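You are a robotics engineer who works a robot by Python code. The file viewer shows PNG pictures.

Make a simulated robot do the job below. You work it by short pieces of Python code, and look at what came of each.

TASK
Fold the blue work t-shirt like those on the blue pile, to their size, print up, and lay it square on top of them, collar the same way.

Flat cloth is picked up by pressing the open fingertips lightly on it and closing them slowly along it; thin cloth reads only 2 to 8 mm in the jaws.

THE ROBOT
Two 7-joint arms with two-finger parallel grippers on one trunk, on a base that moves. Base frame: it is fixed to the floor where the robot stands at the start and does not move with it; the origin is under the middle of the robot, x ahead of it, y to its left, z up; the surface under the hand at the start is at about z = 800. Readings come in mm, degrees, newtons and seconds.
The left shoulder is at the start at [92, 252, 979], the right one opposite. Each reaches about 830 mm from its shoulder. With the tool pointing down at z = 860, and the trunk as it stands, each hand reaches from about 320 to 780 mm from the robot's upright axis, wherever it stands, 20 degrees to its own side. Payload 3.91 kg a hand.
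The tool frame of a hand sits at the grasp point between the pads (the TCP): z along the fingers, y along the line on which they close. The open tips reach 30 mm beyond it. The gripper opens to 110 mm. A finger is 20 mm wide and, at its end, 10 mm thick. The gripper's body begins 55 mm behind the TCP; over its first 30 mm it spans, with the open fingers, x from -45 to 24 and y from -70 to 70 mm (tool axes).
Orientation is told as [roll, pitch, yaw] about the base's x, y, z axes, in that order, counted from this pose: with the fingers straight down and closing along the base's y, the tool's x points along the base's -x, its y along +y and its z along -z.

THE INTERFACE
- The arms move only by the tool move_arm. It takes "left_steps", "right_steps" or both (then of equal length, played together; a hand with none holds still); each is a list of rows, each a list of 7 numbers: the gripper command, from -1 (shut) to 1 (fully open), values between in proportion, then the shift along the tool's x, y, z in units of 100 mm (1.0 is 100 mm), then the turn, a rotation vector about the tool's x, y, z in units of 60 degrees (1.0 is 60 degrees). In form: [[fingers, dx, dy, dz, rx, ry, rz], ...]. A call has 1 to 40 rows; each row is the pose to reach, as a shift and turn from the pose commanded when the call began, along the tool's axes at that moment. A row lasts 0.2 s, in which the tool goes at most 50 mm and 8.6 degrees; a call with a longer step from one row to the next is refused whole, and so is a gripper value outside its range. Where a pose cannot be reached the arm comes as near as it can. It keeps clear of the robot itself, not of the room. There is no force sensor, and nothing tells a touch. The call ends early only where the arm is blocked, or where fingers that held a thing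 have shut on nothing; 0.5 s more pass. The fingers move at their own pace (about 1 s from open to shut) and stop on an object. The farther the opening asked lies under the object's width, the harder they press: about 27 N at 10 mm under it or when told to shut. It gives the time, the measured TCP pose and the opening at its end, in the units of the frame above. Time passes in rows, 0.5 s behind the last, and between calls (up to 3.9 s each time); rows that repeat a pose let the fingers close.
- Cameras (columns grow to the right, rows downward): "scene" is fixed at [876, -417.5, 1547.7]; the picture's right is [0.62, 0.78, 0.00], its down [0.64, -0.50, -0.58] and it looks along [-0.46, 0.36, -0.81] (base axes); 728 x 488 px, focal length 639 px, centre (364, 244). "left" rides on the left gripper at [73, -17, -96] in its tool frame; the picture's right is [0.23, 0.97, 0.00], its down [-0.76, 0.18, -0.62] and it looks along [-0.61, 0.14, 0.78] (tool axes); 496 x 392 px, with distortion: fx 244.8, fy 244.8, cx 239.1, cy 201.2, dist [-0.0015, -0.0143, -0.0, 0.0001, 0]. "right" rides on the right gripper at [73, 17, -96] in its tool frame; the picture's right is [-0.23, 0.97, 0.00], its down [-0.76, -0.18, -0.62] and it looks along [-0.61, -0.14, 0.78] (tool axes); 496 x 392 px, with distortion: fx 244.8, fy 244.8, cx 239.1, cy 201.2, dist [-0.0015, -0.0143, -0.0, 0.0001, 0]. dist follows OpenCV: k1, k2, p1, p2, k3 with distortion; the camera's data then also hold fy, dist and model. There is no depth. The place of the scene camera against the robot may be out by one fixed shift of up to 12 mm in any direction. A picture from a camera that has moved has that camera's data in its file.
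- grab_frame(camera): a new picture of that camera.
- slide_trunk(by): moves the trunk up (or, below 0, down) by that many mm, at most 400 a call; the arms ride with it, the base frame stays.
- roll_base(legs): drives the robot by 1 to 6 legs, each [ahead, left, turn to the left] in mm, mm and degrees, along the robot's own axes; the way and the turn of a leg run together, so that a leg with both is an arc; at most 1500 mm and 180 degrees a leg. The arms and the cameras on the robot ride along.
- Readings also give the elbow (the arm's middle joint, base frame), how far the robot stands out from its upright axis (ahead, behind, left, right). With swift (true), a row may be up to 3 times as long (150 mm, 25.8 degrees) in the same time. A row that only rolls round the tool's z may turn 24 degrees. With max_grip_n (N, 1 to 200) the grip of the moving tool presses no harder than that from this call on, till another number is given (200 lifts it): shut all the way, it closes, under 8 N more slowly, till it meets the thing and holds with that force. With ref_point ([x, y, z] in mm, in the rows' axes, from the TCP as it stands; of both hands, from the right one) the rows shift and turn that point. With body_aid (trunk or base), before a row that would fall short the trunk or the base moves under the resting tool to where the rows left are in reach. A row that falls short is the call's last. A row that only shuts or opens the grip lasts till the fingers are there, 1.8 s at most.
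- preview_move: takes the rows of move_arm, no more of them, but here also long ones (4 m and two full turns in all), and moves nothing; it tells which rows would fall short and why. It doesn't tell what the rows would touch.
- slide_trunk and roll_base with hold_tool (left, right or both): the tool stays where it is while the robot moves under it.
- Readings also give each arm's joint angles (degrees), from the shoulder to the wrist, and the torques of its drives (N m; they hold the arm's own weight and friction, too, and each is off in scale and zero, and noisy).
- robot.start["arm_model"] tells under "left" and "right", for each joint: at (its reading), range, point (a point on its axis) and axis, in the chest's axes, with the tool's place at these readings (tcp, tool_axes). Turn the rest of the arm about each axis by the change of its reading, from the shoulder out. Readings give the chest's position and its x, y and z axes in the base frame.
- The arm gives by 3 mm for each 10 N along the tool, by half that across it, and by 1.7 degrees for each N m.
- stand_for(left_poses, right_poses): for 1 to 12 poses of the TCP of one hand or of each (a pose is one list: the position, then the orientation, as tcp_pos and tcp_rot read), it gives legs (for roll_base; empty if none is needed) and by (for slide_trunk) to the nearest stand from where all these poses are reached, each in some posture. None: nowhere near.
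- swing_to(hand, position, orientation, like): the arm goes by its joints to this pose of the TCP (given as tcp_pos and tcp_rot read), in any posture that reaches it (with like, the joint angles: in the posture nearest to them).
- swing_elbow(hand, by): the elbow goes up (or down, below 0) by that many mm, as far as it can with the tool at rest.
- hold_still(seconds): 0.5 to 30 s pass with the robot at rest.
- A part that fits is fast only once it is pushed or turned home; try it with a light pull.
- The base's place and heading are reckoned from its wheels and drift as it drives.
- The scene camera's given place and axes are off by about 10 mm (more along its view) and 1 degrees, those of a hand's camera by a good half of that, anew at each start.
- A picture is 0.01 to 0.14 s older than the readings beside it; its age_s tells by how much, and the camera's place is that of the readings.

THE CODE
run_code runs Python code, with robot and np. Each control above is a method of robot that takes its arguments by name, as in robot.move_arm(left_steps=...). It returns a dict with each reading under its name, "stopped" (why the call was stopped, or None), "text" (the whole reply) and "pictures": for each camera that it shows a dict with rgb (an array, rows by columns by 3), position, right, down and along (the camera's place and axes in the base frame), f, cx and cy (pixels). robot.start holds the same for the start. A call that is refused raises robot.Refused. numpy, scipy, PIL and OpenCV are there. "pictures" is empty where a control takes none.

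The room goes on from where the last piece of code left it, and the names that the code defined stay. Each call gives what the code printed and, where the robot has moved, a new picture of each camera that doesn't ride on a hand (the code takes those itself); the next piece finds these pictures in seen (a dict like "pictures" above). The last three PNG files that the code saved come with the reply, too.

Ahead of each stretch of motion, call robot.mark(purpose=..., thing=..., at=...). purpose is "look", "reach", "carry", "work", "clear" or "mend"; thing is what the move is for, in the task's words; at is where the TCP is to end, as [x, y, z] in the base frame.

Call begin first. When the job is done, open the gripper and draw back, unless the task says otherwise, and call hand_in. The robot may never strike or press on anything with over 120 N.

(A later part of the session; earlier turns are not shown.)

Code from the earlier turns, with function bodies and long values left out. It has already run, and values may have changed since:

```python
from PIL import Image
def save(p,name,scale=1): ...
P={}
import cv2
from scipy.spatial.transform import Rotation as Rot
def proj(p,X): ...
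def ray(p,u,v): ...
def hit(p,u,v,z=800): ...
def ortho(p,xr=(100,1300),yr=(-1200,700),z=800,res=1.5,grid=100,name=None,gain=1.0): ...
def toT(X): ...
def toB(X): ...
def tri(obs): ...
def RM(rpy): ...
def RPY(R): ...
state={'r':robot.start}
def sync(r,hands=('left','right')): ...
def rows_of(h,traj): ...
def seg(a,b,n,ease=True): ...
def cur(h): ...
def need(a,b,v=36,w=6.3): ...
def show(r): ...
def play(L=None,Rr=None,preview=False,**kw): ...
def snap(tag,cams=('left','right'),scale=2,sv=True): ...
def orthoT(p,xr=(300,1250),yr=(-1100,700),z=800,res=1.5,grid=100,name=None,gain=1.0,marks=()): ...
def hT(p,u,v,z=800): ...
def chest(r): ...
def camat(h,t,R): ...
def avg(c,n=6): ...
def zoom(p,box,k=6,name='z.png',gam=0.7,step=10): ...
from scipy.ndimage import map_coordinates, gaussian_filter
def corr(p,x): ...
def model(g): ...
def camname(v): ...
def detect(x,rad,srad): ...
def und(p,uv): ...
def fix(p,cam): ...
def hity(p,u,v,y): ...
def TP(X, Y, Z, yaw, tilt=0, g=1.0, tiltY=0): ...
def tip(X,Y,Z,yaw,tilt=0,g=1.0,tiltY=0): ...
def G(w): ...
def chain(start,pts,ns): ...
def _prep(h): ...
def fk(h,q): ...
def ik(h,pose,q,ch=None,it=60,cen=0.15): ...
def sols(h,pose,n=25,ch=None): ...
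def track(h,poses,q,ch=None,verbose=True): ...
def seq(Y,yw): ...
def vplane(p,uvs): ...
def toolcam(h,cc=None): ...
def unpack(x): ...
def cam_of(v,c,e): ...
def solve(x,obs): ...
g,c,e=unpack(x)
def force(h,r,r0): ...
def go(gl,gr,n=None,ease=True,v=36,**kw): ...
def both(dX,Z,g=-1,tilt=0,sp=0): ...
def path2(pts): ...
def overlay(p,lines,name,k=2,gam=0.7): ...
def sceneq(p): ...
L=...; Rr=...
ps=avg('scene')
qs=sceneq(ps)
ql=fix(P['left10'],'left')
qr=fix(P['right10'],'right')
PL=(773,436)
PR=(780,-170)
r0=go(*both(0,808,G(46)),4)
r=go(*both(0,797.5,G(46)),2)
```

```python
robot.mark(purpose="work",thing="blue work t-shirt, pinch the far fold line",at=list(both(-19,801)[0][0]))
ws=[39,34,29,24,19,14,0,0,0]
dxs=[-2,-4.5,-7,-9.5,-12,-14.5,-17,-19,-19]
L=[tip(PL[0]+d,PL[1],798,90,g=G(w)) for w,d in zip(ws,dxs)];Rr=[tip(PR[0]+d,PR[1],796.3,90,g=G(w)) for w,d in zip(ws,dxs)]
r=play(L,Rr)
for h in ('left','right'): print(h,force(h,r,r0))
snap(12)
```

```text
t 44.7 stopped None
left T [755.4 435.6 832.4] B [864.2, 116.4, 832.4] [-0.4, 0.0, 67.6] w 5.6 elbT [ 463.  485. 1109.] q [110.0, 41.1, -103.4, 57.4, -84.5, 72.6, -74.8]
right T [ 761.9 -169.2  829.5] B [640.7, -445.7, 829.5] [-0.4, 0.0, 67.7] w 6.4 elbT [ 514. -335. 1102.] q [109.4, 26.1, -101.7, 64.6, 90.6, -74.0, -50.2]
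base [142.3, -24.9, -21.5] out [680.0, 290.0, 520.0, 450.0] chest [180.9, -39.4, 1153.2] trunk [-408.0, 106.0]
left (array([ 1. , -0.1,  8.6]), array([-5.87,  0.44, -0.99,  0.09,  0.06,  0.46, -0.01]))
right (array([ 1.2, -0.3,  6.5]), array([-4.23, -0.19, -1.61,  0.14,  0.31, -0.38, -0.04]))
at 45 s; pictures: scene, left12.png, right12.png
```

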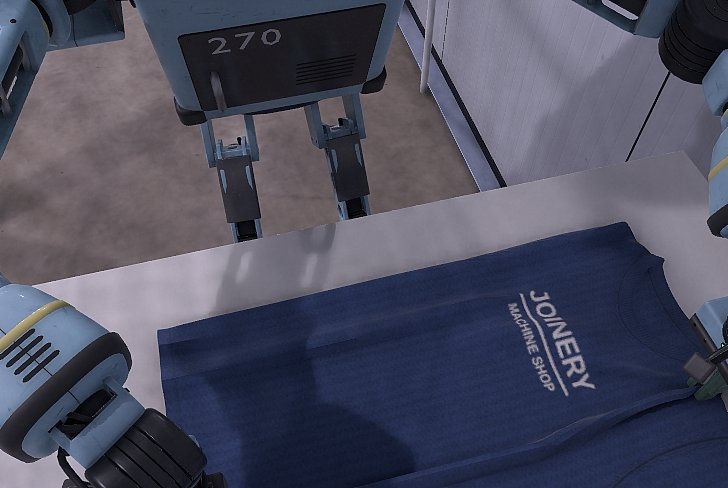

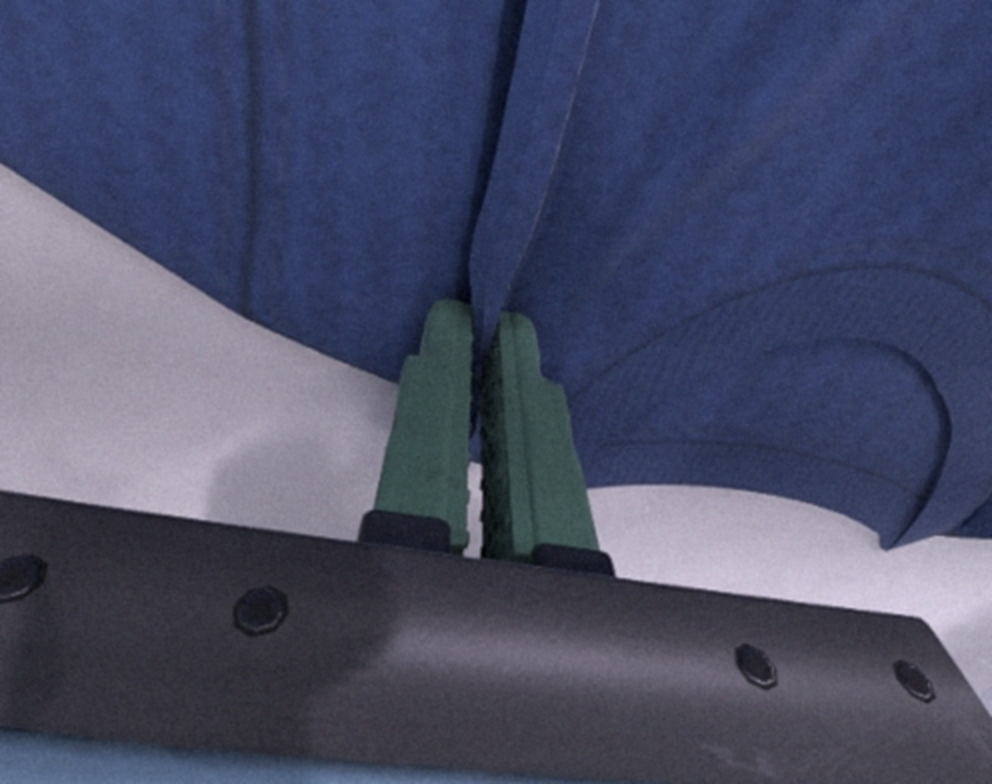

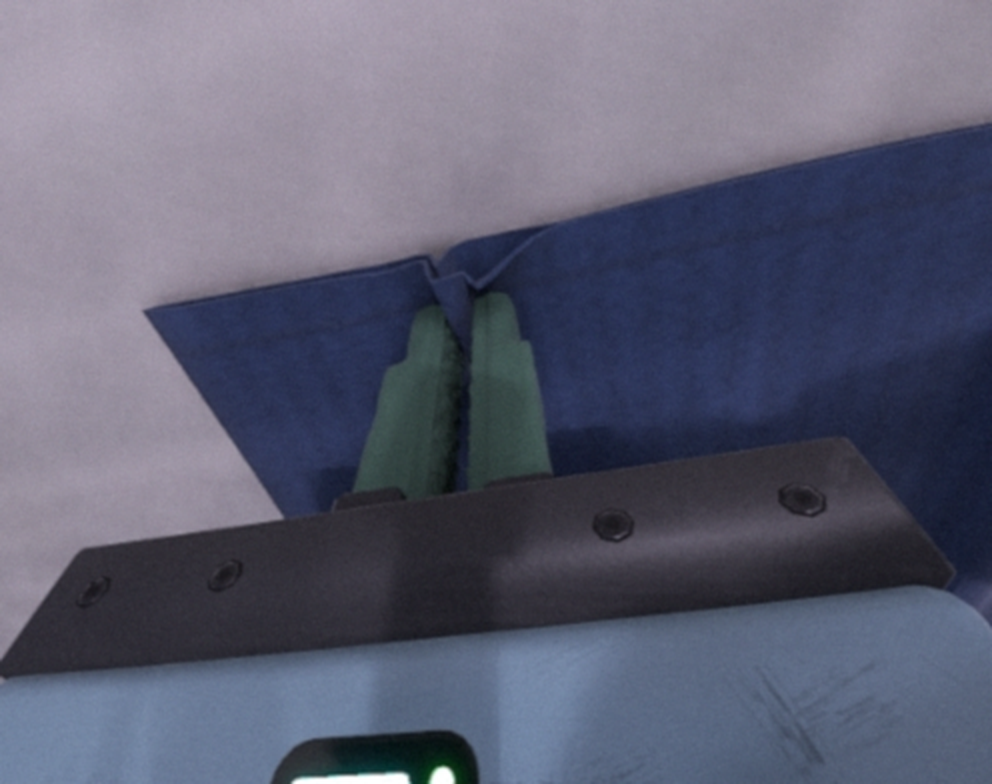

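```python
ts=np.linspace(0,1,17)[1:];ts=0.4*ts+0.6*(3*ts**2-2*ts**3)
pts=[]
for t in ts:
    th=np.radians(84)*t; rr=256-17*t-20*np.sin(np.pi*t)
    pts.append((-274+rr*np.cos(th),800+rr*np.sin(th),-1,-10*t,2*t))
print(np.round(pts[-1]))
L,Rr=path2(pts)
r=play(L,Rr,preview=True)
if 'every row' in r['text']:
    robot.mark(purpose="work",thing="blue work t-shirt, fold the far side under",at=list(L[-1][0]))
    r=play(L,Rr); snap(13,sv=False)
    ps=avg('scene');P['scene13']=ps;qs=sceneq(ps)
    overlay(qs,[([(531,-172,1038),(524,438,1038)],'red'),([(531,-172,800),(524,438,800)],'yellow')],'a.png')
    save(P['left13'],'left13.png',2);save(P['right13'],'right13.png',2)
```

```text
[-2.490e+02  1.038e+03 -1.000e+00 -1.000e+01  2.000e+00]
every row is in reach
t 48.4 stopped None
left T [ 528.4  437.4 1067.7] B [654.9, 204.2, 1067.7] [9.6, -0.1, 67.7] w 3.2 elbT [ 306.  598. 1187.] q [137.9, 74.1, -96.0, 111.9, -72.6, 109.3, -50.4]
right T [ 535.4 -172.3 1067.3] B [430.0, -362.6, 1067.3] [9.6, -0.3, 67.7] w 4.0 elbT [ 434. -450. 1221.] q [134.7, 49.4, -92.4, 117.9, 115.5, -97.8, -19.3]
base [142.2, -24.9, -21.5] out [480.0, 290.0, 630.0, 550.0] chest [181.4, -39.6, 1154.0] trunk [-408.0, 106.0]
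at 50 s; pictures: scene, a.png, left13.png, right13.png
```

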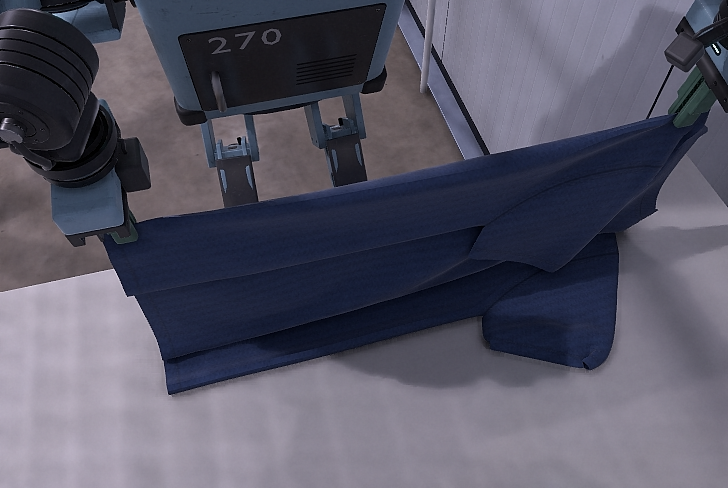

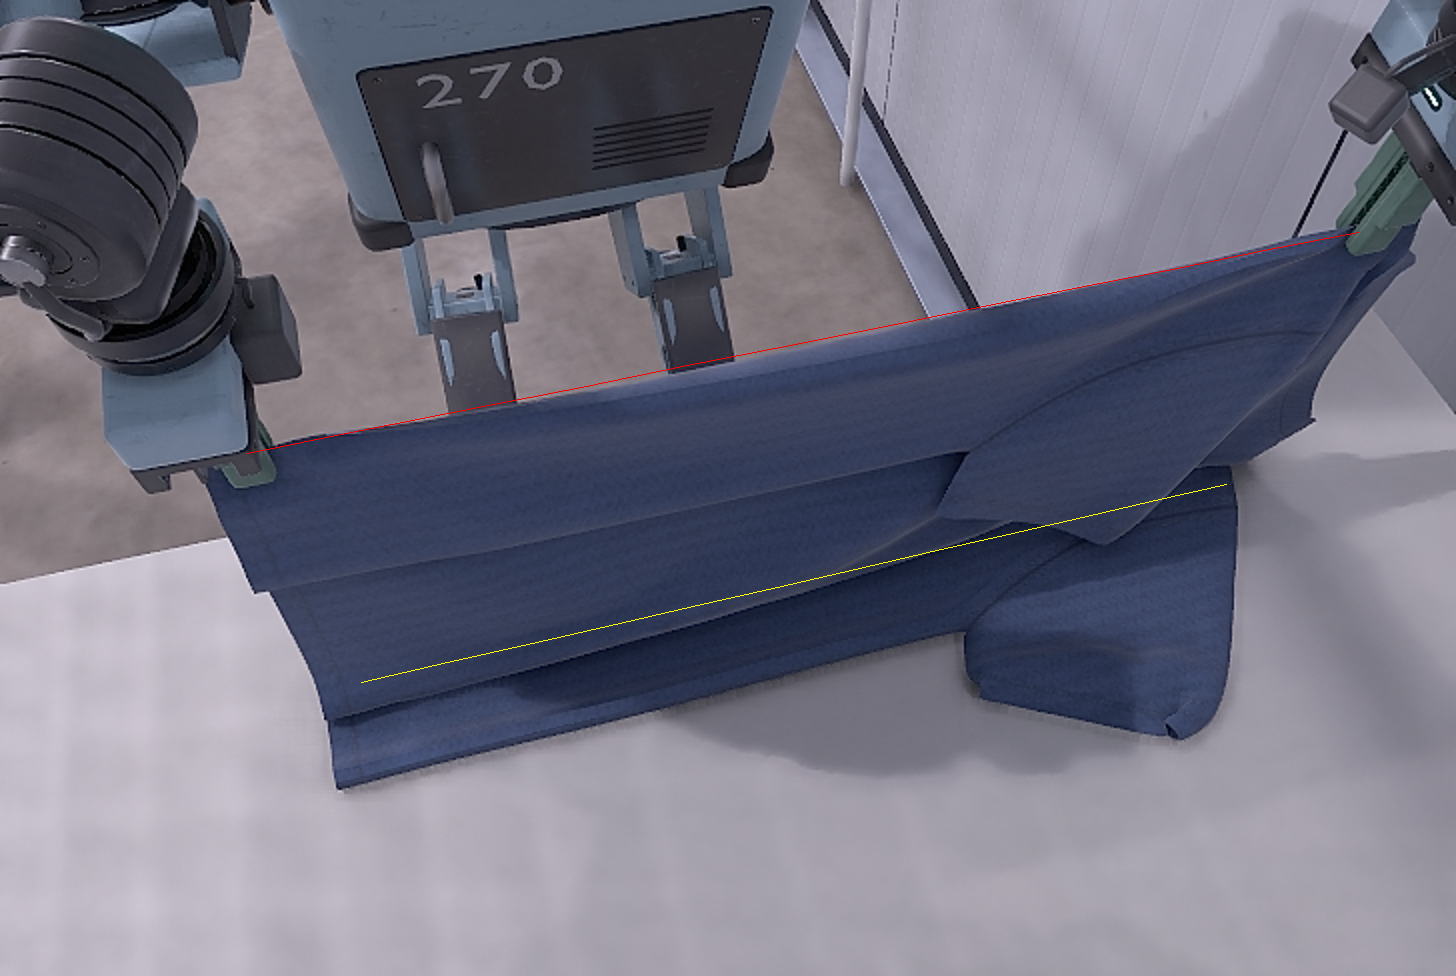

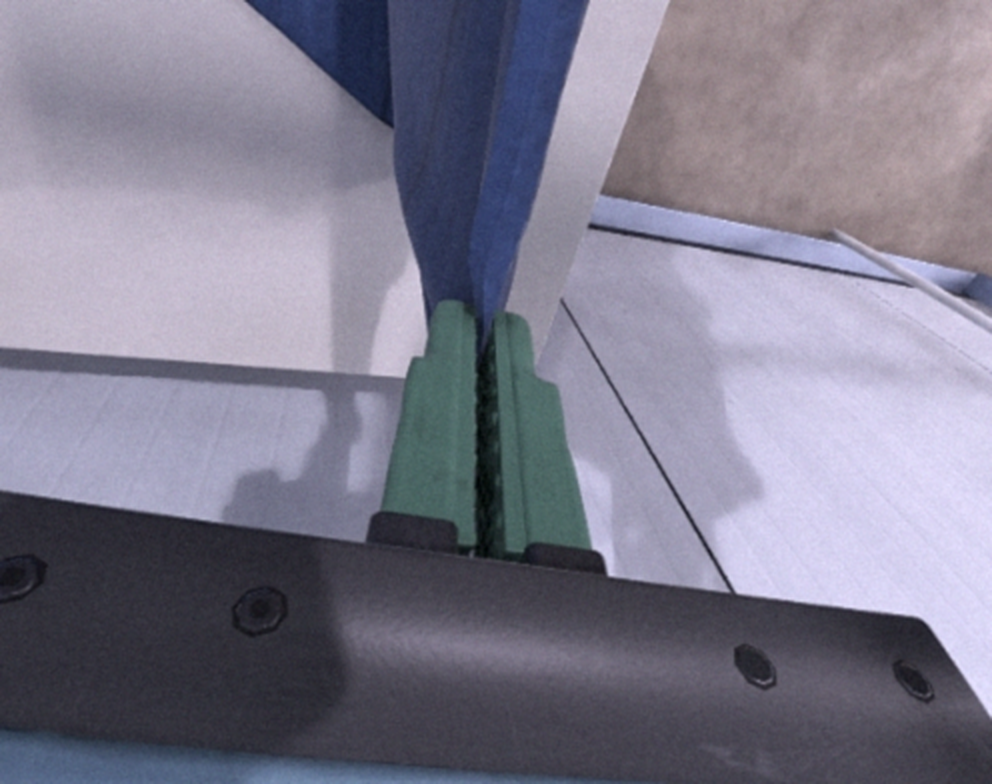

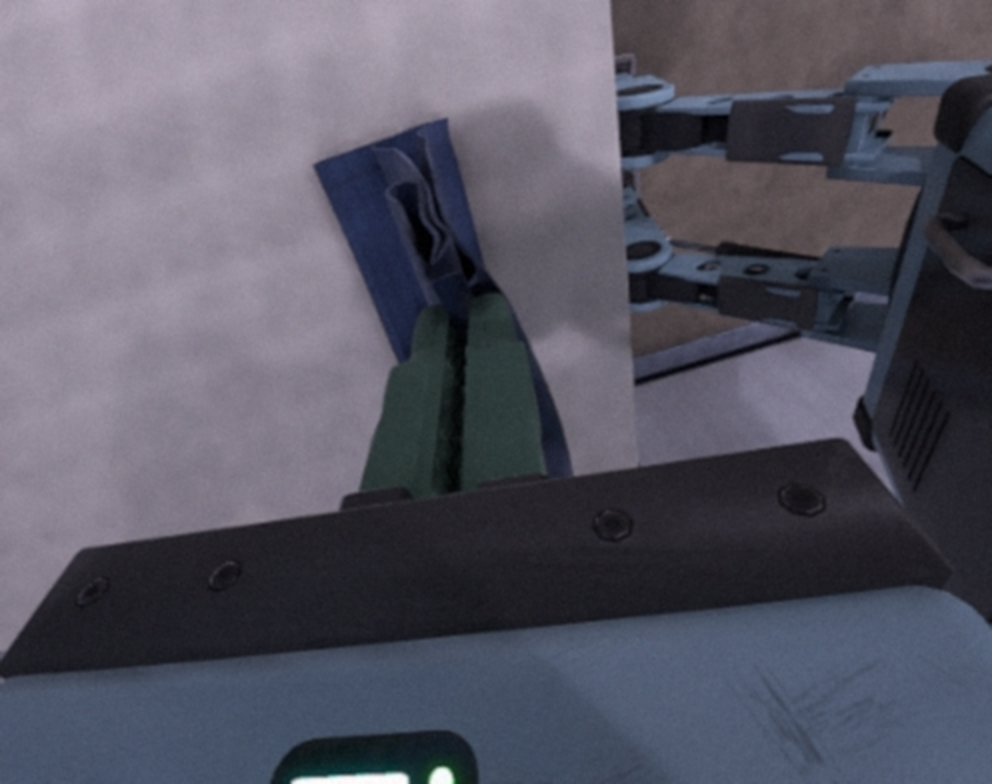

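```python
orthoT(qs,xr=(400,900),yr=(-300,600),z=803,res=0.8,grid=50,name='c.png',gain=1.8)
ts=np.linspace(0,1,17)[1:];ts=0.5*ts+0.5*(3*ts**2-2*ts**3)
L,Rr=path2([(-249+229*t,1038-224*(t**1.03),-1,-10,2) for t in ts])
r=play(L,Rr,preview=True)
if 'every row' in r['text']:
    robot.mark(purpose="work",thing="blue work t-shirt, fold the far side under",at=list(L[-1][0]))
    r=play(L,Rr); snap(14,sv=False)
    ps=avg('scene');P['scene14']=ps;qs=sceneq(ps)
    orthoT(qs,xr=(400,900),yr=(-300,600),z=805,res=0.8,grid=50,name='a.png',gain=1.8)
    Image.fromarray(np.hstack([P['left14']['rgb'],P['right14']['rgb']])).resize((1488,588),Image.LANCZOS).save('b.png')
```

```text
every row is in reach
t 53.3 stopped None
left T [758.6 437.7 843.8] B [867.9, 117.1, 843.8] [10.0, -0.1, 67.5] w 3.2 elbT [ 492.  437. 1103.] q [109.1, 31.5, -102.6, 38.4, -80.0, 85.4, -84.6]
right T [ 765.1 -171.6  844.3] B [642.8, -449.1, 844.3] [10.0, 0.0, 67.8] w 4.0 elbT [ 526. -299. 1102.] q [109.1, 19.6, -99.9, 49.3, 98.2, -85.1, -60.3]
base [142.3, -24.9, -21.5] out [710.0, 290.0, 470.0, 410.0] chest [181.3, -39.3, 1154.3] trunk [-408.0, 106.0]
at 53 s; pictures: scene, c.png, a.png, b.png
```

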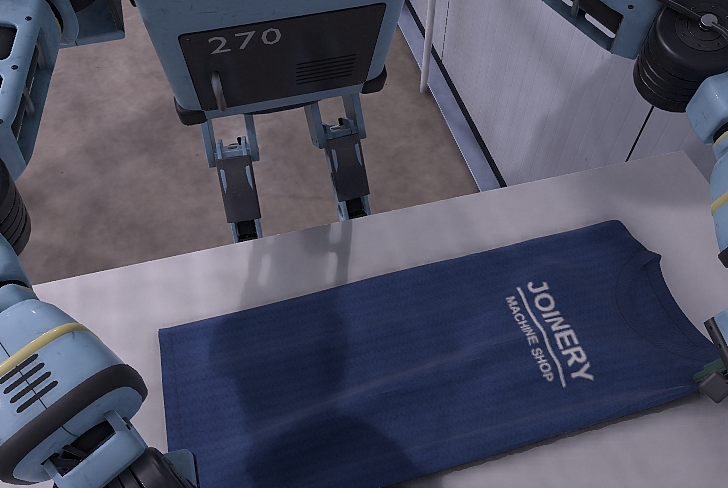

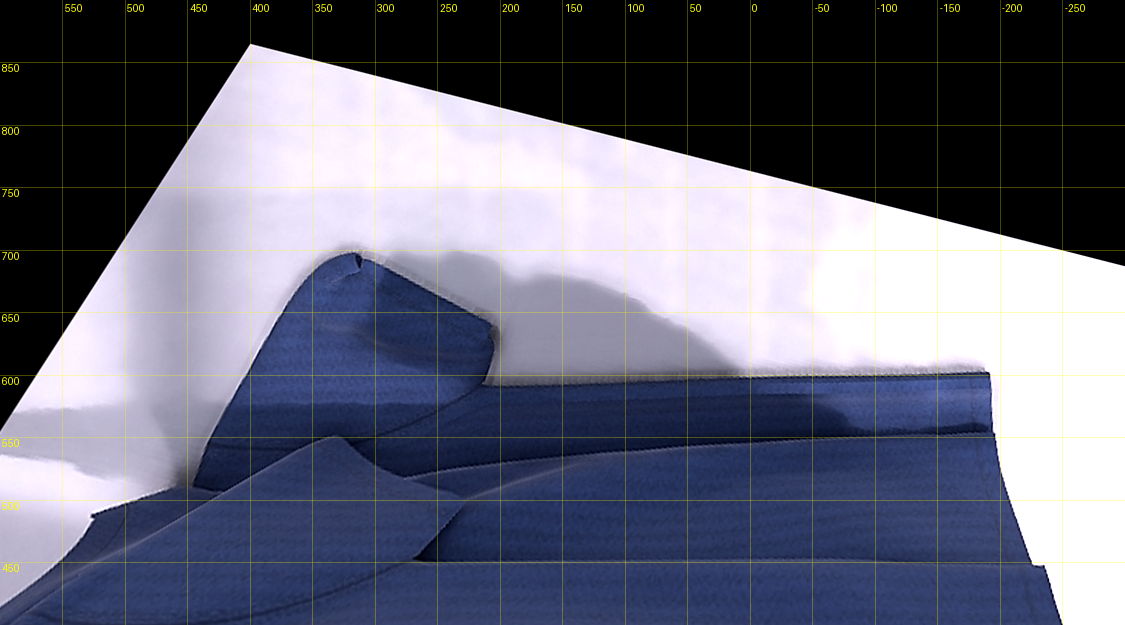

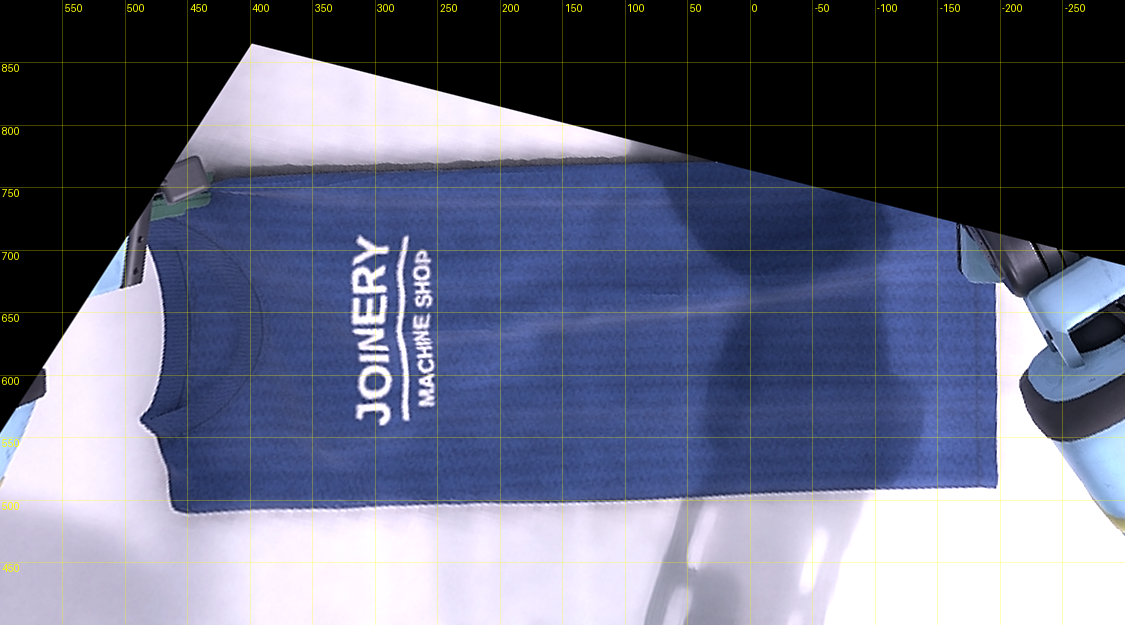

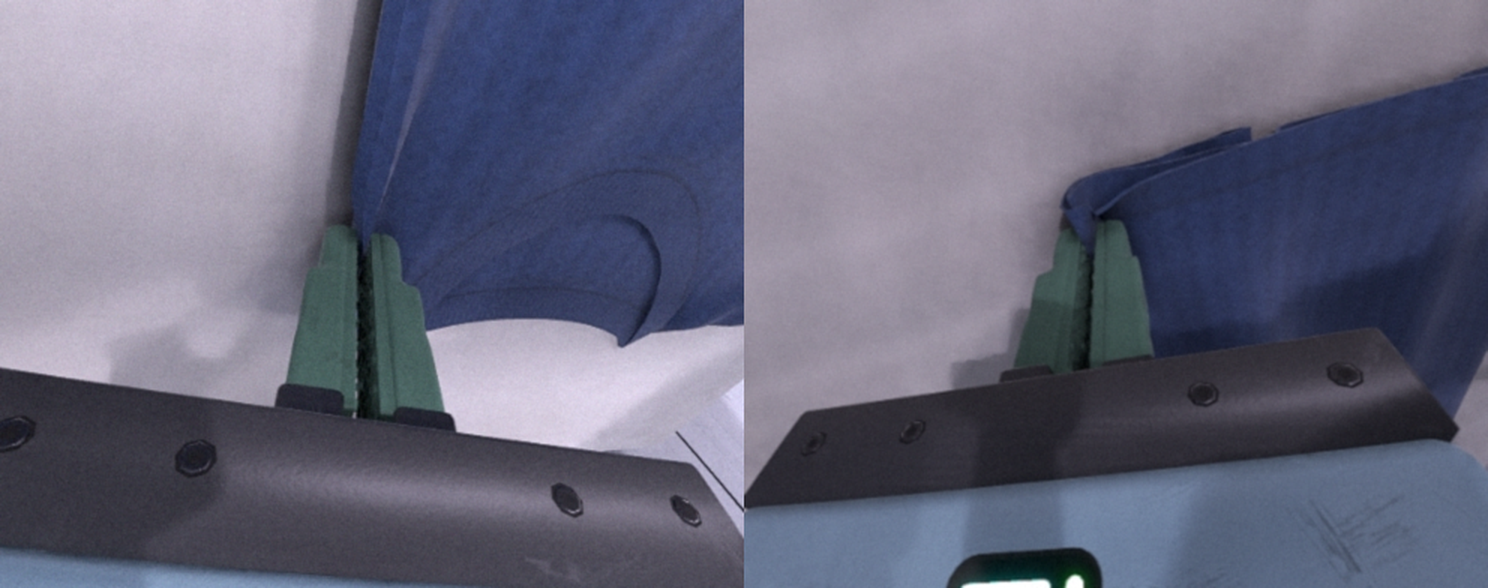

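```python
robot.mark(purpose="clear",thing="blue work t-shirt",at=list(both(-16,890)[0][0]))
L,Rr=path2([(-15,811,-1,-10,2),(-15,811,G(44),-10,2),(-15,822,G(44),-9,2),(-17,850,G(48),-6,2),(-24,885,G(52),-3,0),(-36,915,G(56),0,-6)])
r=play(L,Rr); snap(15,sv=False)
ps=avg('scene');P['scene15']=ps;qs=sceneq(ps)
orthoT(qs,xr=(400,900),yr=(-300,600),z=805,res=0.8,grid=50,name='a.png',gain=1.8)
P['left15']=avg('left');P['right15']=avg('right')
orthoT(fix(P['left15'],'left'),xr=(450,900),yr=(280,600),z=805,res=0.6,grid=50,name='b.png',gain=1.6)
orthoT(fix(P['right15'],'right'),xr=(450,900),yr=(-300,200),z=805,res=0.6,grid=50,name='c.png',gain=1.8)
```

```text
t 55.7 stopped None
left T [737.6 430.3 945. ] B [845.7, 118.2, 945.0] [0.0, -0.1, 67.5] w 56.0 elbT [ 442.  512. 1167.] q [122.8, 47.2, -103.8, 70.0, -82.7, 83.4, -69.1]
right T [ 744.2 -163.7  945.4] B [626.4, -433.8, 945.4] [-0.1, -0.1, 67.8] w 56.0 elbT [ 507. -360. 1165.] q [120.8, 30.7, -99.8, 75.8, 95.9, -83.8, -44.9]
base [142.3, -25.0, -21.5] out [660.0, 290.0, 550.0, 470.0] chest [181.9, -39.6, 1153.7] trunk [-408.0, 106.0]
at 56 s; pictures: scene, a.png, b.png, c.png
```

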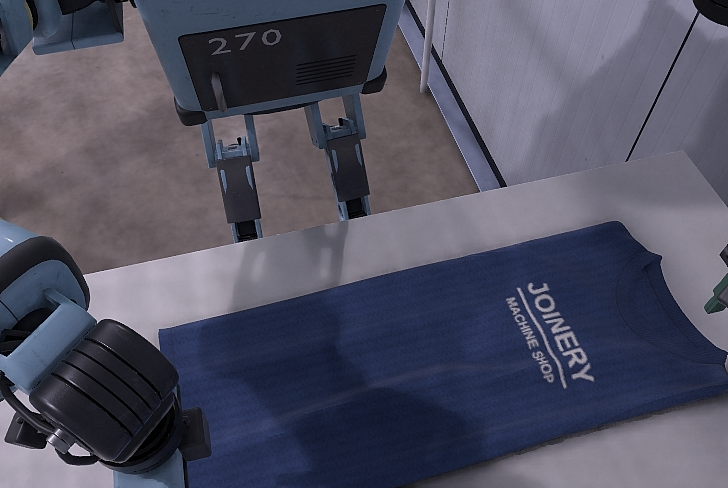

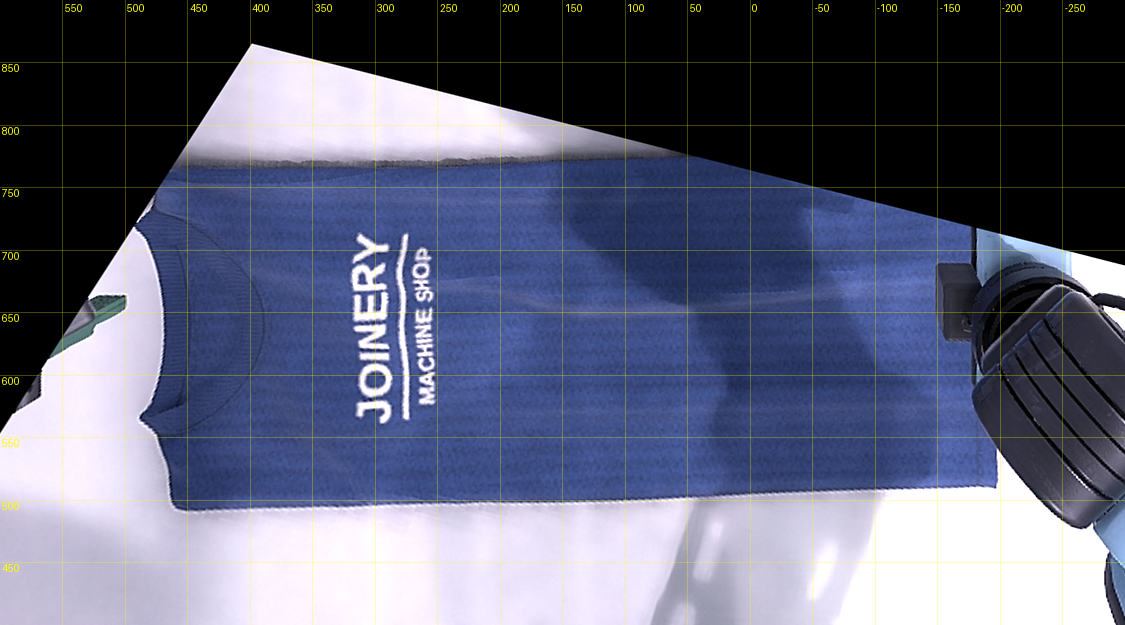

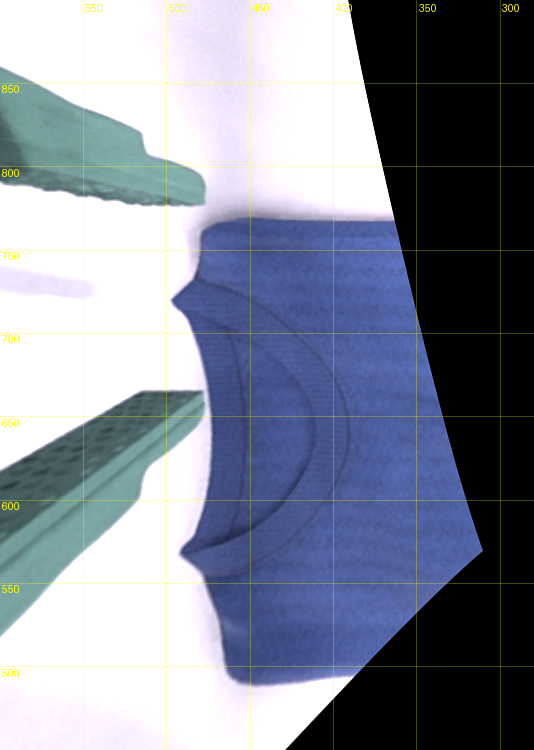

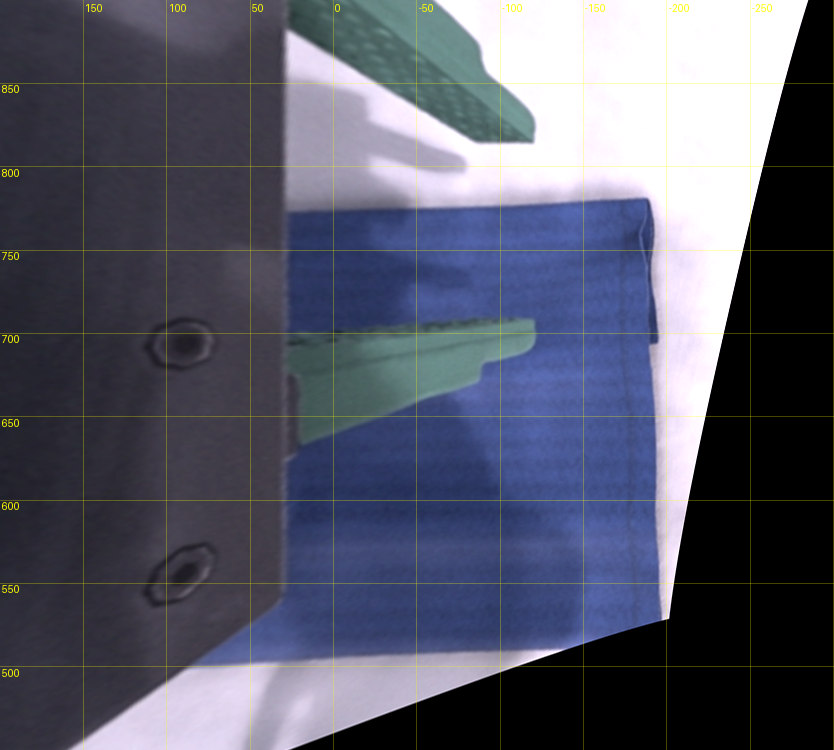

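```python
def wallview(p,Yp,name,xr=(0,1200),zr=(300,1100),res=1.0):
    xs=np.arange(xr[0],xr[1],res);zs=np.arange(zr[1],zr[0],-res);X,Z=np.meshgrid(xs,zs)
    uv,zz=proj(p,toB(np.stack([X,np.full_like(X,Yp),Z],-1)));uv[zz<=0]=-10
    im=cv2.remap(p['rgb'].astype('uint8'),uv[...,0].astype('f4'),uv[...,1].astype('f4'),cv2.INTER_CUBIC)
    if name: Image.fromarray(im).save(name)
    return im
for v,xc,zr in (('right2',(480,620),(450,1000)),('right3',(250,380),(350,950))):
    q=cam_of(v,c,e);im=wallview(q,-1040,None,xc,zr).astype(float).mean(2)
    pr=np.median(im,1);pr=gaussian_filter(pr,2)-gaussian_filter(pr,12)
    from scipy.signal import find_peaks
    pk=find_peaks(pr,height=4,distance=20)[0];print(v,toT(q['position']).round(0),zr[1]-pk,np.diff(pk))
a=wallview(cam_of('right2',c,e),-1040,None,zr=(400,1000));b=wallview(cam_of('right3',c,e),-1040,None,zr=(400,1000))
Image.fromarray(np.vstack([a,b])).save('a.png')
zoom(P['right13'],(290,10,496,200),5,'b.png')
q=fix(P['right13'],'right')
for z in (0,100,200,450): print(z,hT(q,312,30,z),hT(q,316,90,z),hT(q,322,45,z),hT(q,323,125,z))
```

```text
right2 [ 602. -472. 1263.] [988 921 868 815 760 706 654 618] [67 53 53 55 54 52 36]
right3 [ 519. -632. 1262.] [903 846 790 734 678 622 566 510] [57 56 56 56 56 56 56]
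0 [  56.4 -100.7    0. ] [ 48.7 142.4   0. ] [ 15.  -36.1   0. ] [ 17.6 325.9   0. ]
100 [  97.2 -112.9  100. ] [ 90.2 109.3 100. ] [ 59.3 -53.8 100. ] [ 61.7 277.1 100. ]
200 [ 138.  -125.1  200. ] [131.6  76.3 200. ] [103.7 -71.6 200. ] [105.8 228.3 200. ]
450 [ 240.1 -155.7  450. ] [235.3  -6.4 450. ] [ 214.6 -116.   450. ] [216.2 106.3 450. ]
at 56 s; pictures: a.png, b.png
```

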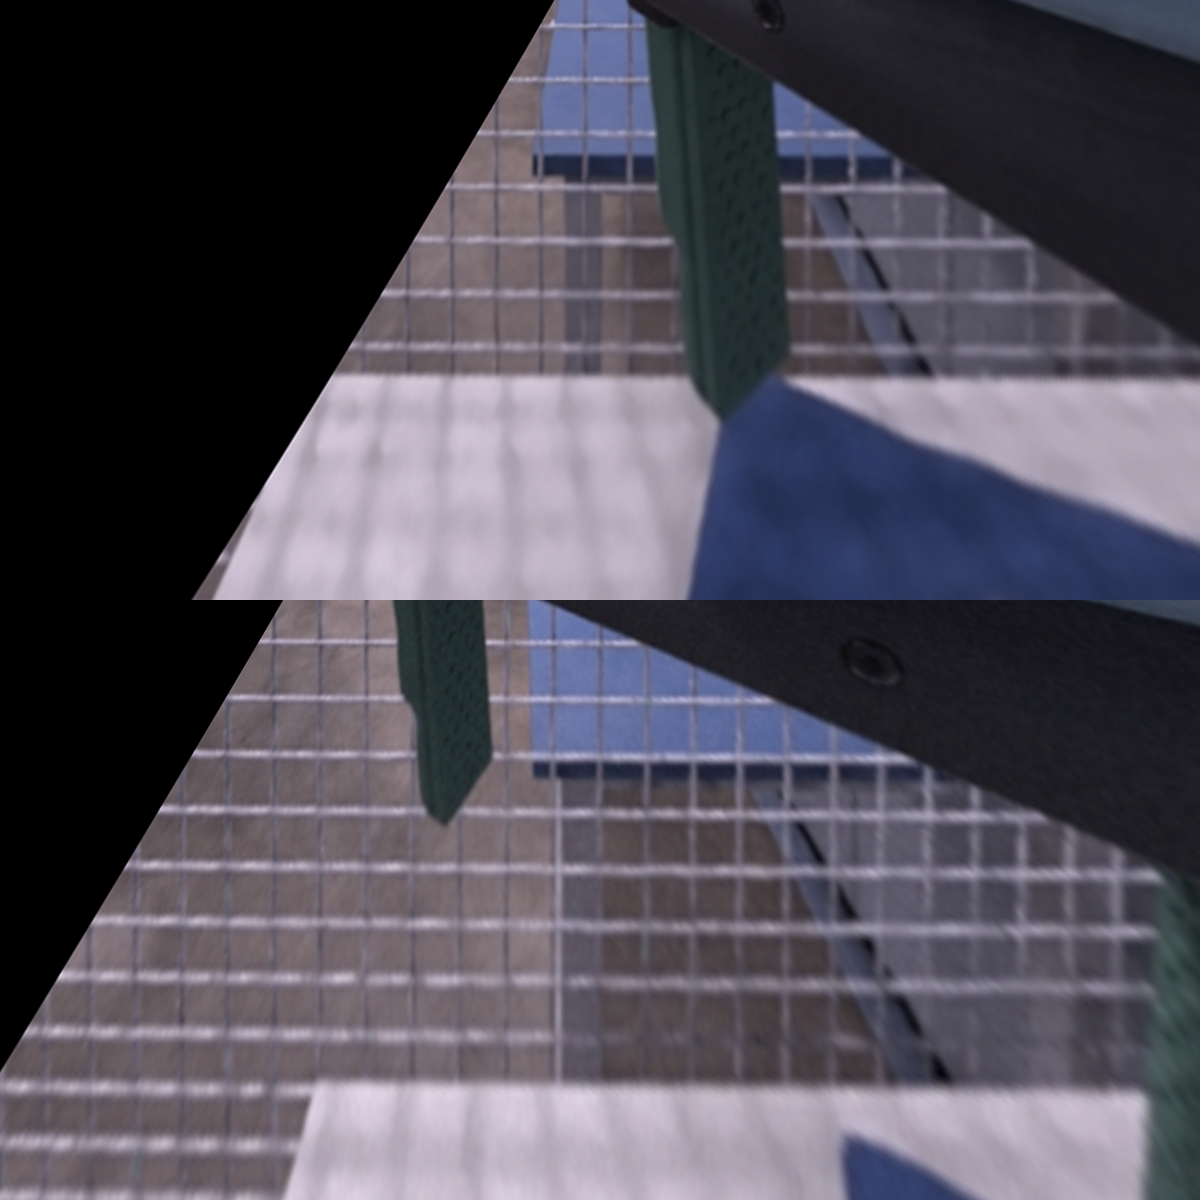

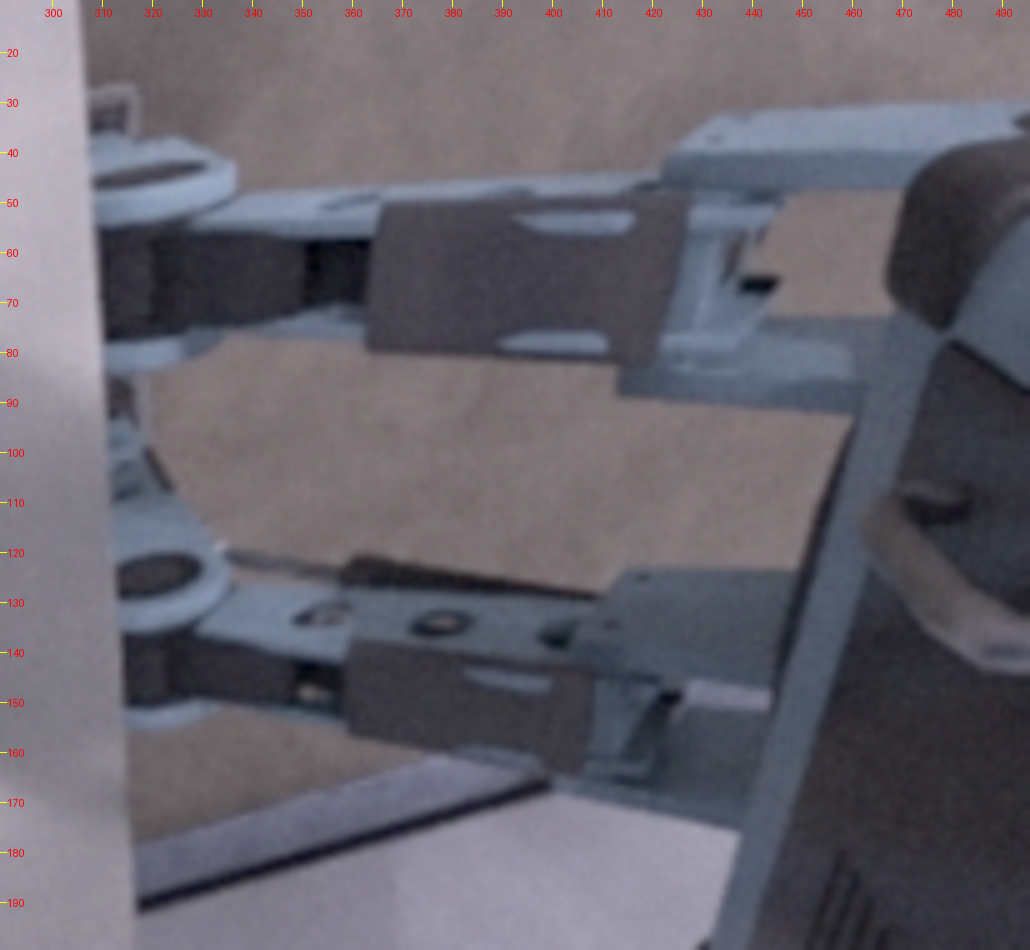

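```python
for q4 in (2,15,25,40):
    _,_,pts,_=fk('right',[100,40,-90,q4,0,0,0]);print(q4,np.linalg.norm(pts[5]-pts[1]).round(0),np.linalg.norm(pts[3]-pts[1]).round(0),np.linalg.norm(pts[5]-pts[3]).round(0))
p_,R_,pts,_=fk('right',[100,40,-90,40,0,0,0]);print(R_.T@(pts[5]-p_),R_.T@(pts[6]-p_))
def shoulders(X,Y,hd,tz):
    sx=np.interp(tz,[991,1153.5,1260],[92,62,40]);sz=tz-9;a=np.radians(hd);f=np.array([np.cos(a),np.sin(a),0]);l=np.array([-np.sin(a),np.cos(a),0])
    o=np.array([X,Y,sz])+sx*f;return o+252*l,o-252*l
def elbow_ext(S,W,dirv):
    d=W-S;D=np.linalg.norm(d);u=d/D;a=(334**2-308**2+D*D)/(2*D);r=np.sqrt(max(334**2-a*a,0))
    return (S+a*u)@dirv+r*np.sqrt(1-(u@dirv)**2)
def wristP(x,y,z,tilt):
    t=np.radians(tilt);return toT(np.array([x-220*np.sin(t),y,z+220*np.cos(t)]))
out=[]
for X in (200,230,260):
  for Y in range(-560,-250,20):
    for hd in range(-30,35,5):
      for tz in (1153,1260):
        for t0,t1 in ((70,10),(70,25),(80,25),(60,20)):
            SL,SR=shoulders(X,Y,hd,tz);dm=0;em=0
            for s_ in np.linspace(0,1,5):
                xx=695-355*s_;zz=1172-317*s_;tl=t0+(t1-t0)*s_
                WL=wristP(xx,-815,zz,tl);WR=wristP(xx,-1009,zz,tl)
                dm=max(dm,np.linalg.norm(WL-SL),np.linalg.norm(WR-SR));em=max(em,elbow_ext(SR,WR,np.array([0,-1.,0])))
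            if dm<622: out.append((round(em),round(dm),X,Y,hd,tz,t0,t1))
out.sort()
for X in (200,230,260):
    print([o for o in out if o[2]==X][:6])
```

```text
2 641.0 334.0 309.0
15 642.0 334.0 309.0
25 638.0 334.0 309.0
40 622.0 334.0 309.0
[-1.09880500e-01  6.18097672e-02 -1.90044200e+02] [-6.4690000e-02  1.7410000e-02 -1.3498279e+02]
[(969, 619, 200, -400, -10, 1153, 80, 25), (973, 618, 200, -460, -5, 1260, 70, 10), (983, 621, 200, -440, -5, 1260, 80, 25), (985, 615, 200, -440, -5, 1153, 70, 10), (985, 616, 200, -420, -10, 1153, 80, 25), (986, 617, 200, -480, -5, 1260, 70, 10)]
[(917, 621, 230, -380, -10, 1260, 70, 10), (933, 616, 230, -400, -10, 1260, 70, 10), (937, 619, 230, -360, -15, 1153, 80, 25), (938, 618, 230, -380, -10, 1260, 80, 25), (938, 621, 230, -380, -10, 1260, 70, 25), (942, 617, 230, -360, -10, 1153, 80, 25)]
[(885, 621, 260, -340, -15, 1260, 70, 10), (893, 615, 260, -320, -15, 1153, 70, 10), (900, 622, 260, -320, -20, 1153, 80, 25), (902, 616, 260, -360, -15, 1260, 70, 10), (904, 614, 260, -340, -15, 1260, 80, 25), (904, 621, 260, -340, -15, 1260, 70, 25)]
at 56 s; pictures: none, as the robot has not moved
```

```python
qs=sceneq(P['scene13']);q=fix(P['right13'],'right')
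for n,a,b in (('bumperR',(485,58),(188,115)),('bumperL',(431,205),(375,85)),('handle',(463,113),(222,108)),('thighR top',(427,48),(218,162)),('thighL top',(408,142),(327,142))):
    X,er=tri([(q,a),(qs,b)]);print(n,toT(X).round(0)-[141,31,0],np.round(er))
def standT(X,Y,hd):
    return toB([X,Y,0]),Rot.from_euler('z',hd-22.3,degrees=True).as_matrix()
def now():
    x_,y_,h_=state['r']['robot x, y, heading'];return np.array([x_,y_,0]),Rot.from_euler('z',h_,degrees=True).as_matrix()
def emu(pose,st):
    o,R=st;o0,Rn=now();M=Rn@R.T;return (o0+M@(pose[0]-o),M@pose[1],pose[2])
def tipB(x,y,z,tilt,g=-1,yaw=0):
    # base-frame pose for the pile: closing along x, camera on the right (-y); tilt>0 fingers point +x
    R=Rot.from_euler('z',yaw,degrees=True).as_matrix()@Rot.from_euler('y',-tilt,degrees=True).as_matrix()@RM([0,0,90])
    return (np.array([x,y,z])-30*R[:,2],R,g)
def pick(X,Y,Z,tilt,g=-1): return tip(X,Y,Z,181,0,g,tiltY=tilt)
print(toT(pick(540,300,1190,50)[1][:,2]).round(2))
def trial(S1,S2,t0=70,t1=12):
    s1=standT(*S1);s2=standT(*S2);T={}
    for h,X,y in (('left',541,-815),('right',731,-1009)):
        pts=[emu(pick(X,138,915,0),s1),emu(pick(X,138,800,0),s1),emu(pick(X,300,980,30),s1),emu(pick(X,310,1190,55),s1),emu(tipB(695,y,1180,t0),s2),emu(tipB(340,y,855,t1),s2)]
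        T[h]=chain(cur(h),pts,[8,2,3,3,8,8])
    print(S1,S2,end=' ');play(T['left'],T['right'],preview=True);return T
for S1,S2 in (((190,-40,25),(255,-330,-15)),((210,-20,25),(255,-360,-10)),((210,0,35),(250,-400,-5))):
    T=trial(S1,S2)
```

```text
bumperR [  20. -151.  848.] [2. 2.]
bumperL [-18. 163. 808.] [2. 2.]
handle [ 64. -96. 883.] [2. 2.]
thighR top [ -50. -130.  664.] [0. 0.]
thighL top [-48.  78. 666.] [0. 0.]
[-0.    0.77 -0.64]
(190, -40, 25) (255, -330, -15) left hand would fall short: row 23, 27, 28, 29, 30, 31, 32 (row 23: the arm would meet the robot's body; short by 23.0 mm and 3.0 degrees; no clear posture reaches the last pose from here; it does with the base -71.0 mm ahead and -71.0 to the left; it does with the tool turned by [-14.0, -4.0, -3.0] degrees about the base axes; with body_aid the robot looks for a place from which the rows are in reach)
(210, -20, 25) (255, -360, -10) left hand would fall short: row 23, 24, 25, 26, 27, 28, 29, 30, 31, 32 (row 23: the arm would meet the robot's body; short by 38.0 mm and 5.0 degrees; no clear posture reaches the last pose from here; it does with the base -71.0 mm ahead and -71.0 to the left; it does with the tool turned by [-14.0, -3.0, -3.0] degrees about the base axes; with body_aid the robot looks for a place from which the rows are in reach)
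(210, 0, 35) (250, -400, -5) left hand would fall short: row 16, 21, 23, 24, 25, 27, 28, 29, 30, 31, 32 (row 16: the arm would meet the robot's body; short by 6.0 mm and 1.0 degrees; no clear posture reaches the last pose from here; it does with the base -71.0 mm ahead and -71.0 to the left; it does with the tool turned by [-15.0, -1.0, -3.0] degrees about the base axes; with body_aid the robot looks for a place from which the rows are in reach)
at 56 s; pictures: scene
```

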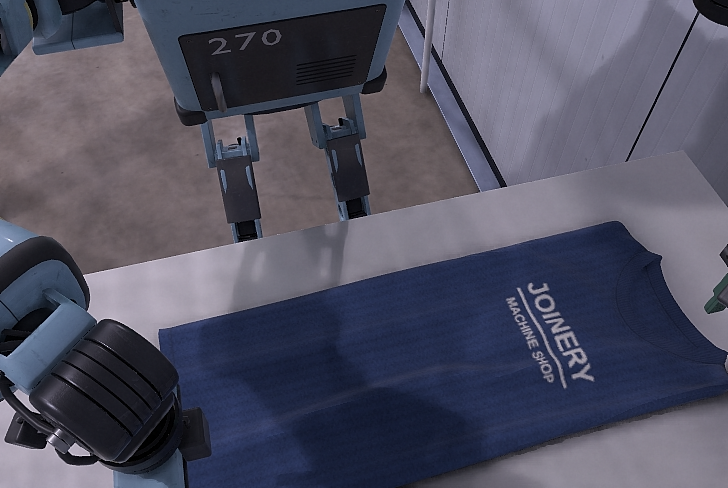

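```python
import time, re
def pv(L,Rr):
    a={}
    if L is not None:a['left_steps']=rows_of('left',L)
    if Rr is not None:a['right_steps']=rows_of('right',Rr)
    return robot.preview_move(**a)['text']
def P6(p): return list(p[0])+list(RPY(p[1]))
r=robot.stand_for(left_poses=[P6(tipB(695,-815,1180,60)),P6(tipB(340,-815,855,12))],right_poses=[P6(tipB(695,-1009,1180,60)),P6(tipB(340,-1009,855,12))])
print(r['text'])
def laytrial(S2,t0,t1,hands=('left','right'),x0=695):
    s2=standT(*S2);T={'left':None,'right':None}
    for h,y in (('left',-815),('right',-1009)):
        if h in hands: T[h]=chain(cur(h),[emu(tipB(x0,y,1180,t0),s2),emu(tipB(340,y,855,t1),s2)],[8,8])
    return pv(T['left'],T['right'])
t_=time.time()
for S2 in ((270,-400,-15),(270,-450,-15),(270,-400,-25),(270,-450,-25),(270,-500,-10),(270,-500,-20),(270,-550,-10)):
    print(S2,re.sub(r'; (no clear|another|the last|with body)[^)]*','',laytrial(S2,70,5)))
print(time.time()-t_)
```

```text
legs: [[225.0, -525.0, 0.0]]
by: 100.0
(270, -400, -15) every row is in reach
(270, -450, -15) every row is in reach
(270, -400, -25) every row is in reach
(270, -450, -25) every row is in reach
(270, -500, -10) every row is in reach
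(270, -500, -20) every row is in reach
(270, -550, -10) every row is in reach
2.497715711593628
at 56 s; pictures: scene
```

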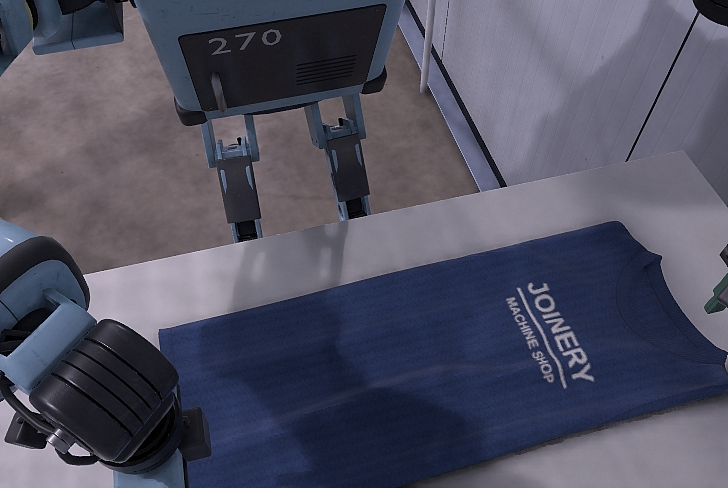

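```python
def worst(S2,t0,t1,x0=695):
    SL,SR=shoulders(*S2,1153);em=0;dm=0
    for s_ in np.linspace(0,1,5):
        xx=x0+(340-x0)*s_;zz=1178-323*s_;tl=t0+(t1-t0)*s_
        WL=wristP(xx,-815,zz,tl);WR=wristP(xx,-1009,zz,tl)
        dm=max(dm,np.linalg.norm(WL-SL),np.linalg.norm(WR-SR));em=max(em,elbow_ext(SR,WR,np.array([0,-1.,0])))
    return round(em),round(dm)
short=lambda s: re.sub(r'; (no clear|another|the last|with body)[^)]*\)',')',s)[:170]
for Y in (-320,-350,-380):
    for hd in (-15,-22,-30):
        for t1 in (5,20):
            S2=(270,Y,hd);print(S2,t1,worst(S2,65,t1),short(laytrial(S2,65,t1)))
```

```text
(270, -320, -15) 5 (890, 616) left hand would fall short: row 8, 9, 10, 11, 12, 13, 14, 15, 16 (row 8: the arm would meet the robot's body; short by 10.0 mm and 2.0 degrees)
(270, -320, -15) 20 (905, 616) left hand would fall short: row 8, 9, 10, 11, 12, 13, 14, 15, 16 (row 8: the arm would meet the robot's body; short by 10.0 mm and 2.0 degrees)
(270, -320, -22) 5 (875, 644) right hand would fall short: row 8 (row 8: the arm is stretched; short by 4.0 mm and 1.0 degrees)
(270, -320, -22) 20 (895, 644) left hand would fall short: row 15, 16 (row 15: the arm would meet the robot's body; short by 26.0 mm and 3.0 degrees)
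right hand would fall short: row 8 (row 8: the arm 
(270, -320, -30) 5 (850, 679) right hand would fall short: row 7, 8, 9 (row 7: the arm is stretched; short by 10.0 mm and 2.0 degrees)
(270, -320, -30) 20 (876, 679) right hand would fall short: row 7, 8, 9 (row 7: the arm is stretched; short by 10.0 mm and 2.0 degrees)
(270, -350, -15) 5 (917, 606) every row is in reach
(270, -350, -15) 20 (933, 606) left hand would fall short: row 14, 15, 16 (row 14: the arm would meet the robot's body; short by 47.0 mm and 5.0 degrees)
(270, -350, -22) 5 (902, 637) every row is in reach
(270, -350, -22) 20 (923, 637) every row is in reach
(270, -350, -30) 5 (877, 672) right hand would fall short: row 8, 9 (row 8: the arm is stretched; short by 52.0 mm and 10.0 degrees)
(270, -350, -30) 20 (903, 672) right hand would fall short: row 8, 9 (row 8: the arm is stretched; short by 52.0 mm and 10.0 degrees)
(270, -380, -15) 5 (942, 600) every row is in reach
(270, -380, -15) 20 (961, 600) left hand would fall short: row 16 (row 16: the arm would meet the robot's body; short by 19.0 mm and 2.0 degrees)
(270, -380, -22) 5 (927, 631) every row is in reach
(270, -380, -22) 20 (949, 631) every row is in reach
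(270, -380, -30) 5 (902, 666) right hand would fall short: row 8, 9 (row 8: the arm is stretched; short by 43.0 mm and 8.0 degrees)
(270, -380, -30) 20 (930, 666) right hand would fall short: row 8, 9 (row 8: the arm is stretched; short by 43.0 mm and 8.0 degrees)
at 56 s; pictures: scene
```

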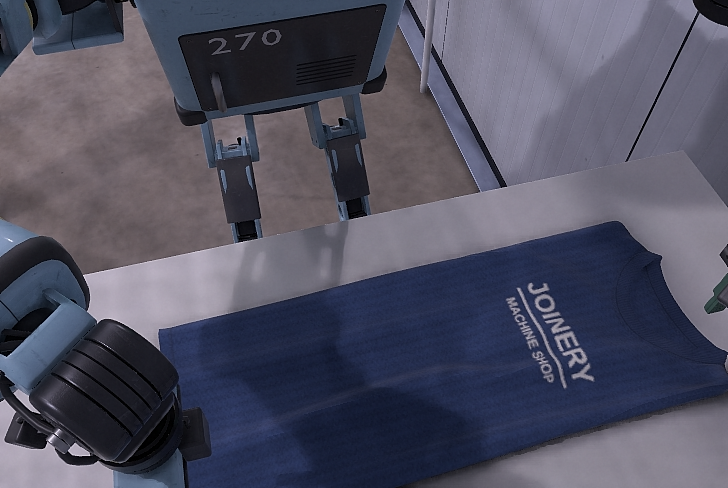

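```python
def trial(S1,S2,t0=65,t1=5,tl=45,Yp=300):
    s1=standT(*S1);s2=standT(*S2);T={}
    for h,X,y in (('left',541,-815),('right',731,-1009)):
        pts=[emu(pick(X,138,915,0),s1),emu(pick(X,138,800,0),s1),emu(pick(X,Yp-10,980,30),s1),emu(pick(X,Yp,1190,tl),s1),emu(tipB(695,y,1180,t0),s2),emu(tipB(340,y,855,t1),s2)]
        T[h]=chain(cur(h),pts,[8,2,3,3,8,8])
    return short(pv(T['left'],T['right']))
for S1 in ((205,-25,20),(190,-40,25),(180,0,20),(170,20,25),(200,30,15),(170,40,15)):
    for S2 in ((270,-355,-19),(270,-370,-20)):
        print(S1,S2,trial(S1,S2))
```

```text
(205, -25, 20) (270, -355, -19) every row is in reach
(205, -25, 20) (270, -370, -20) every row is in reach
(190, -40, 25) (270, -355, -19) every row is in reach
(190, -40, 25) (270, -370, -20) every row is in reach
(180, 0, 20) (270, -355, -19) every row is in reach
(180, 0, 20) (270, -370, -20) every row is in reach
(170, 20, 25) (270, -355, -19) every row is in reach
(170, 20, 25) (270, -370, -20) every row is in reach
(200, 30, 15) (270, -355, -19) left hand would fall short: row 16 (row 16: the arm would meet the robot's body; short by 4.0 mm and 0.0 degrees)
(200, 30, 15) (270, -370, -20) left hand would fall short: row 16 (row 16: the arm would meet the robot's body; short by 4.0 mm and 0.0 degrees)
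(170, 40, 15) (270, -355, -19) every row is in reach
(170, 40, 15) (270, -370, -20) every row is in reach
at 56 s; pictures: scene
```

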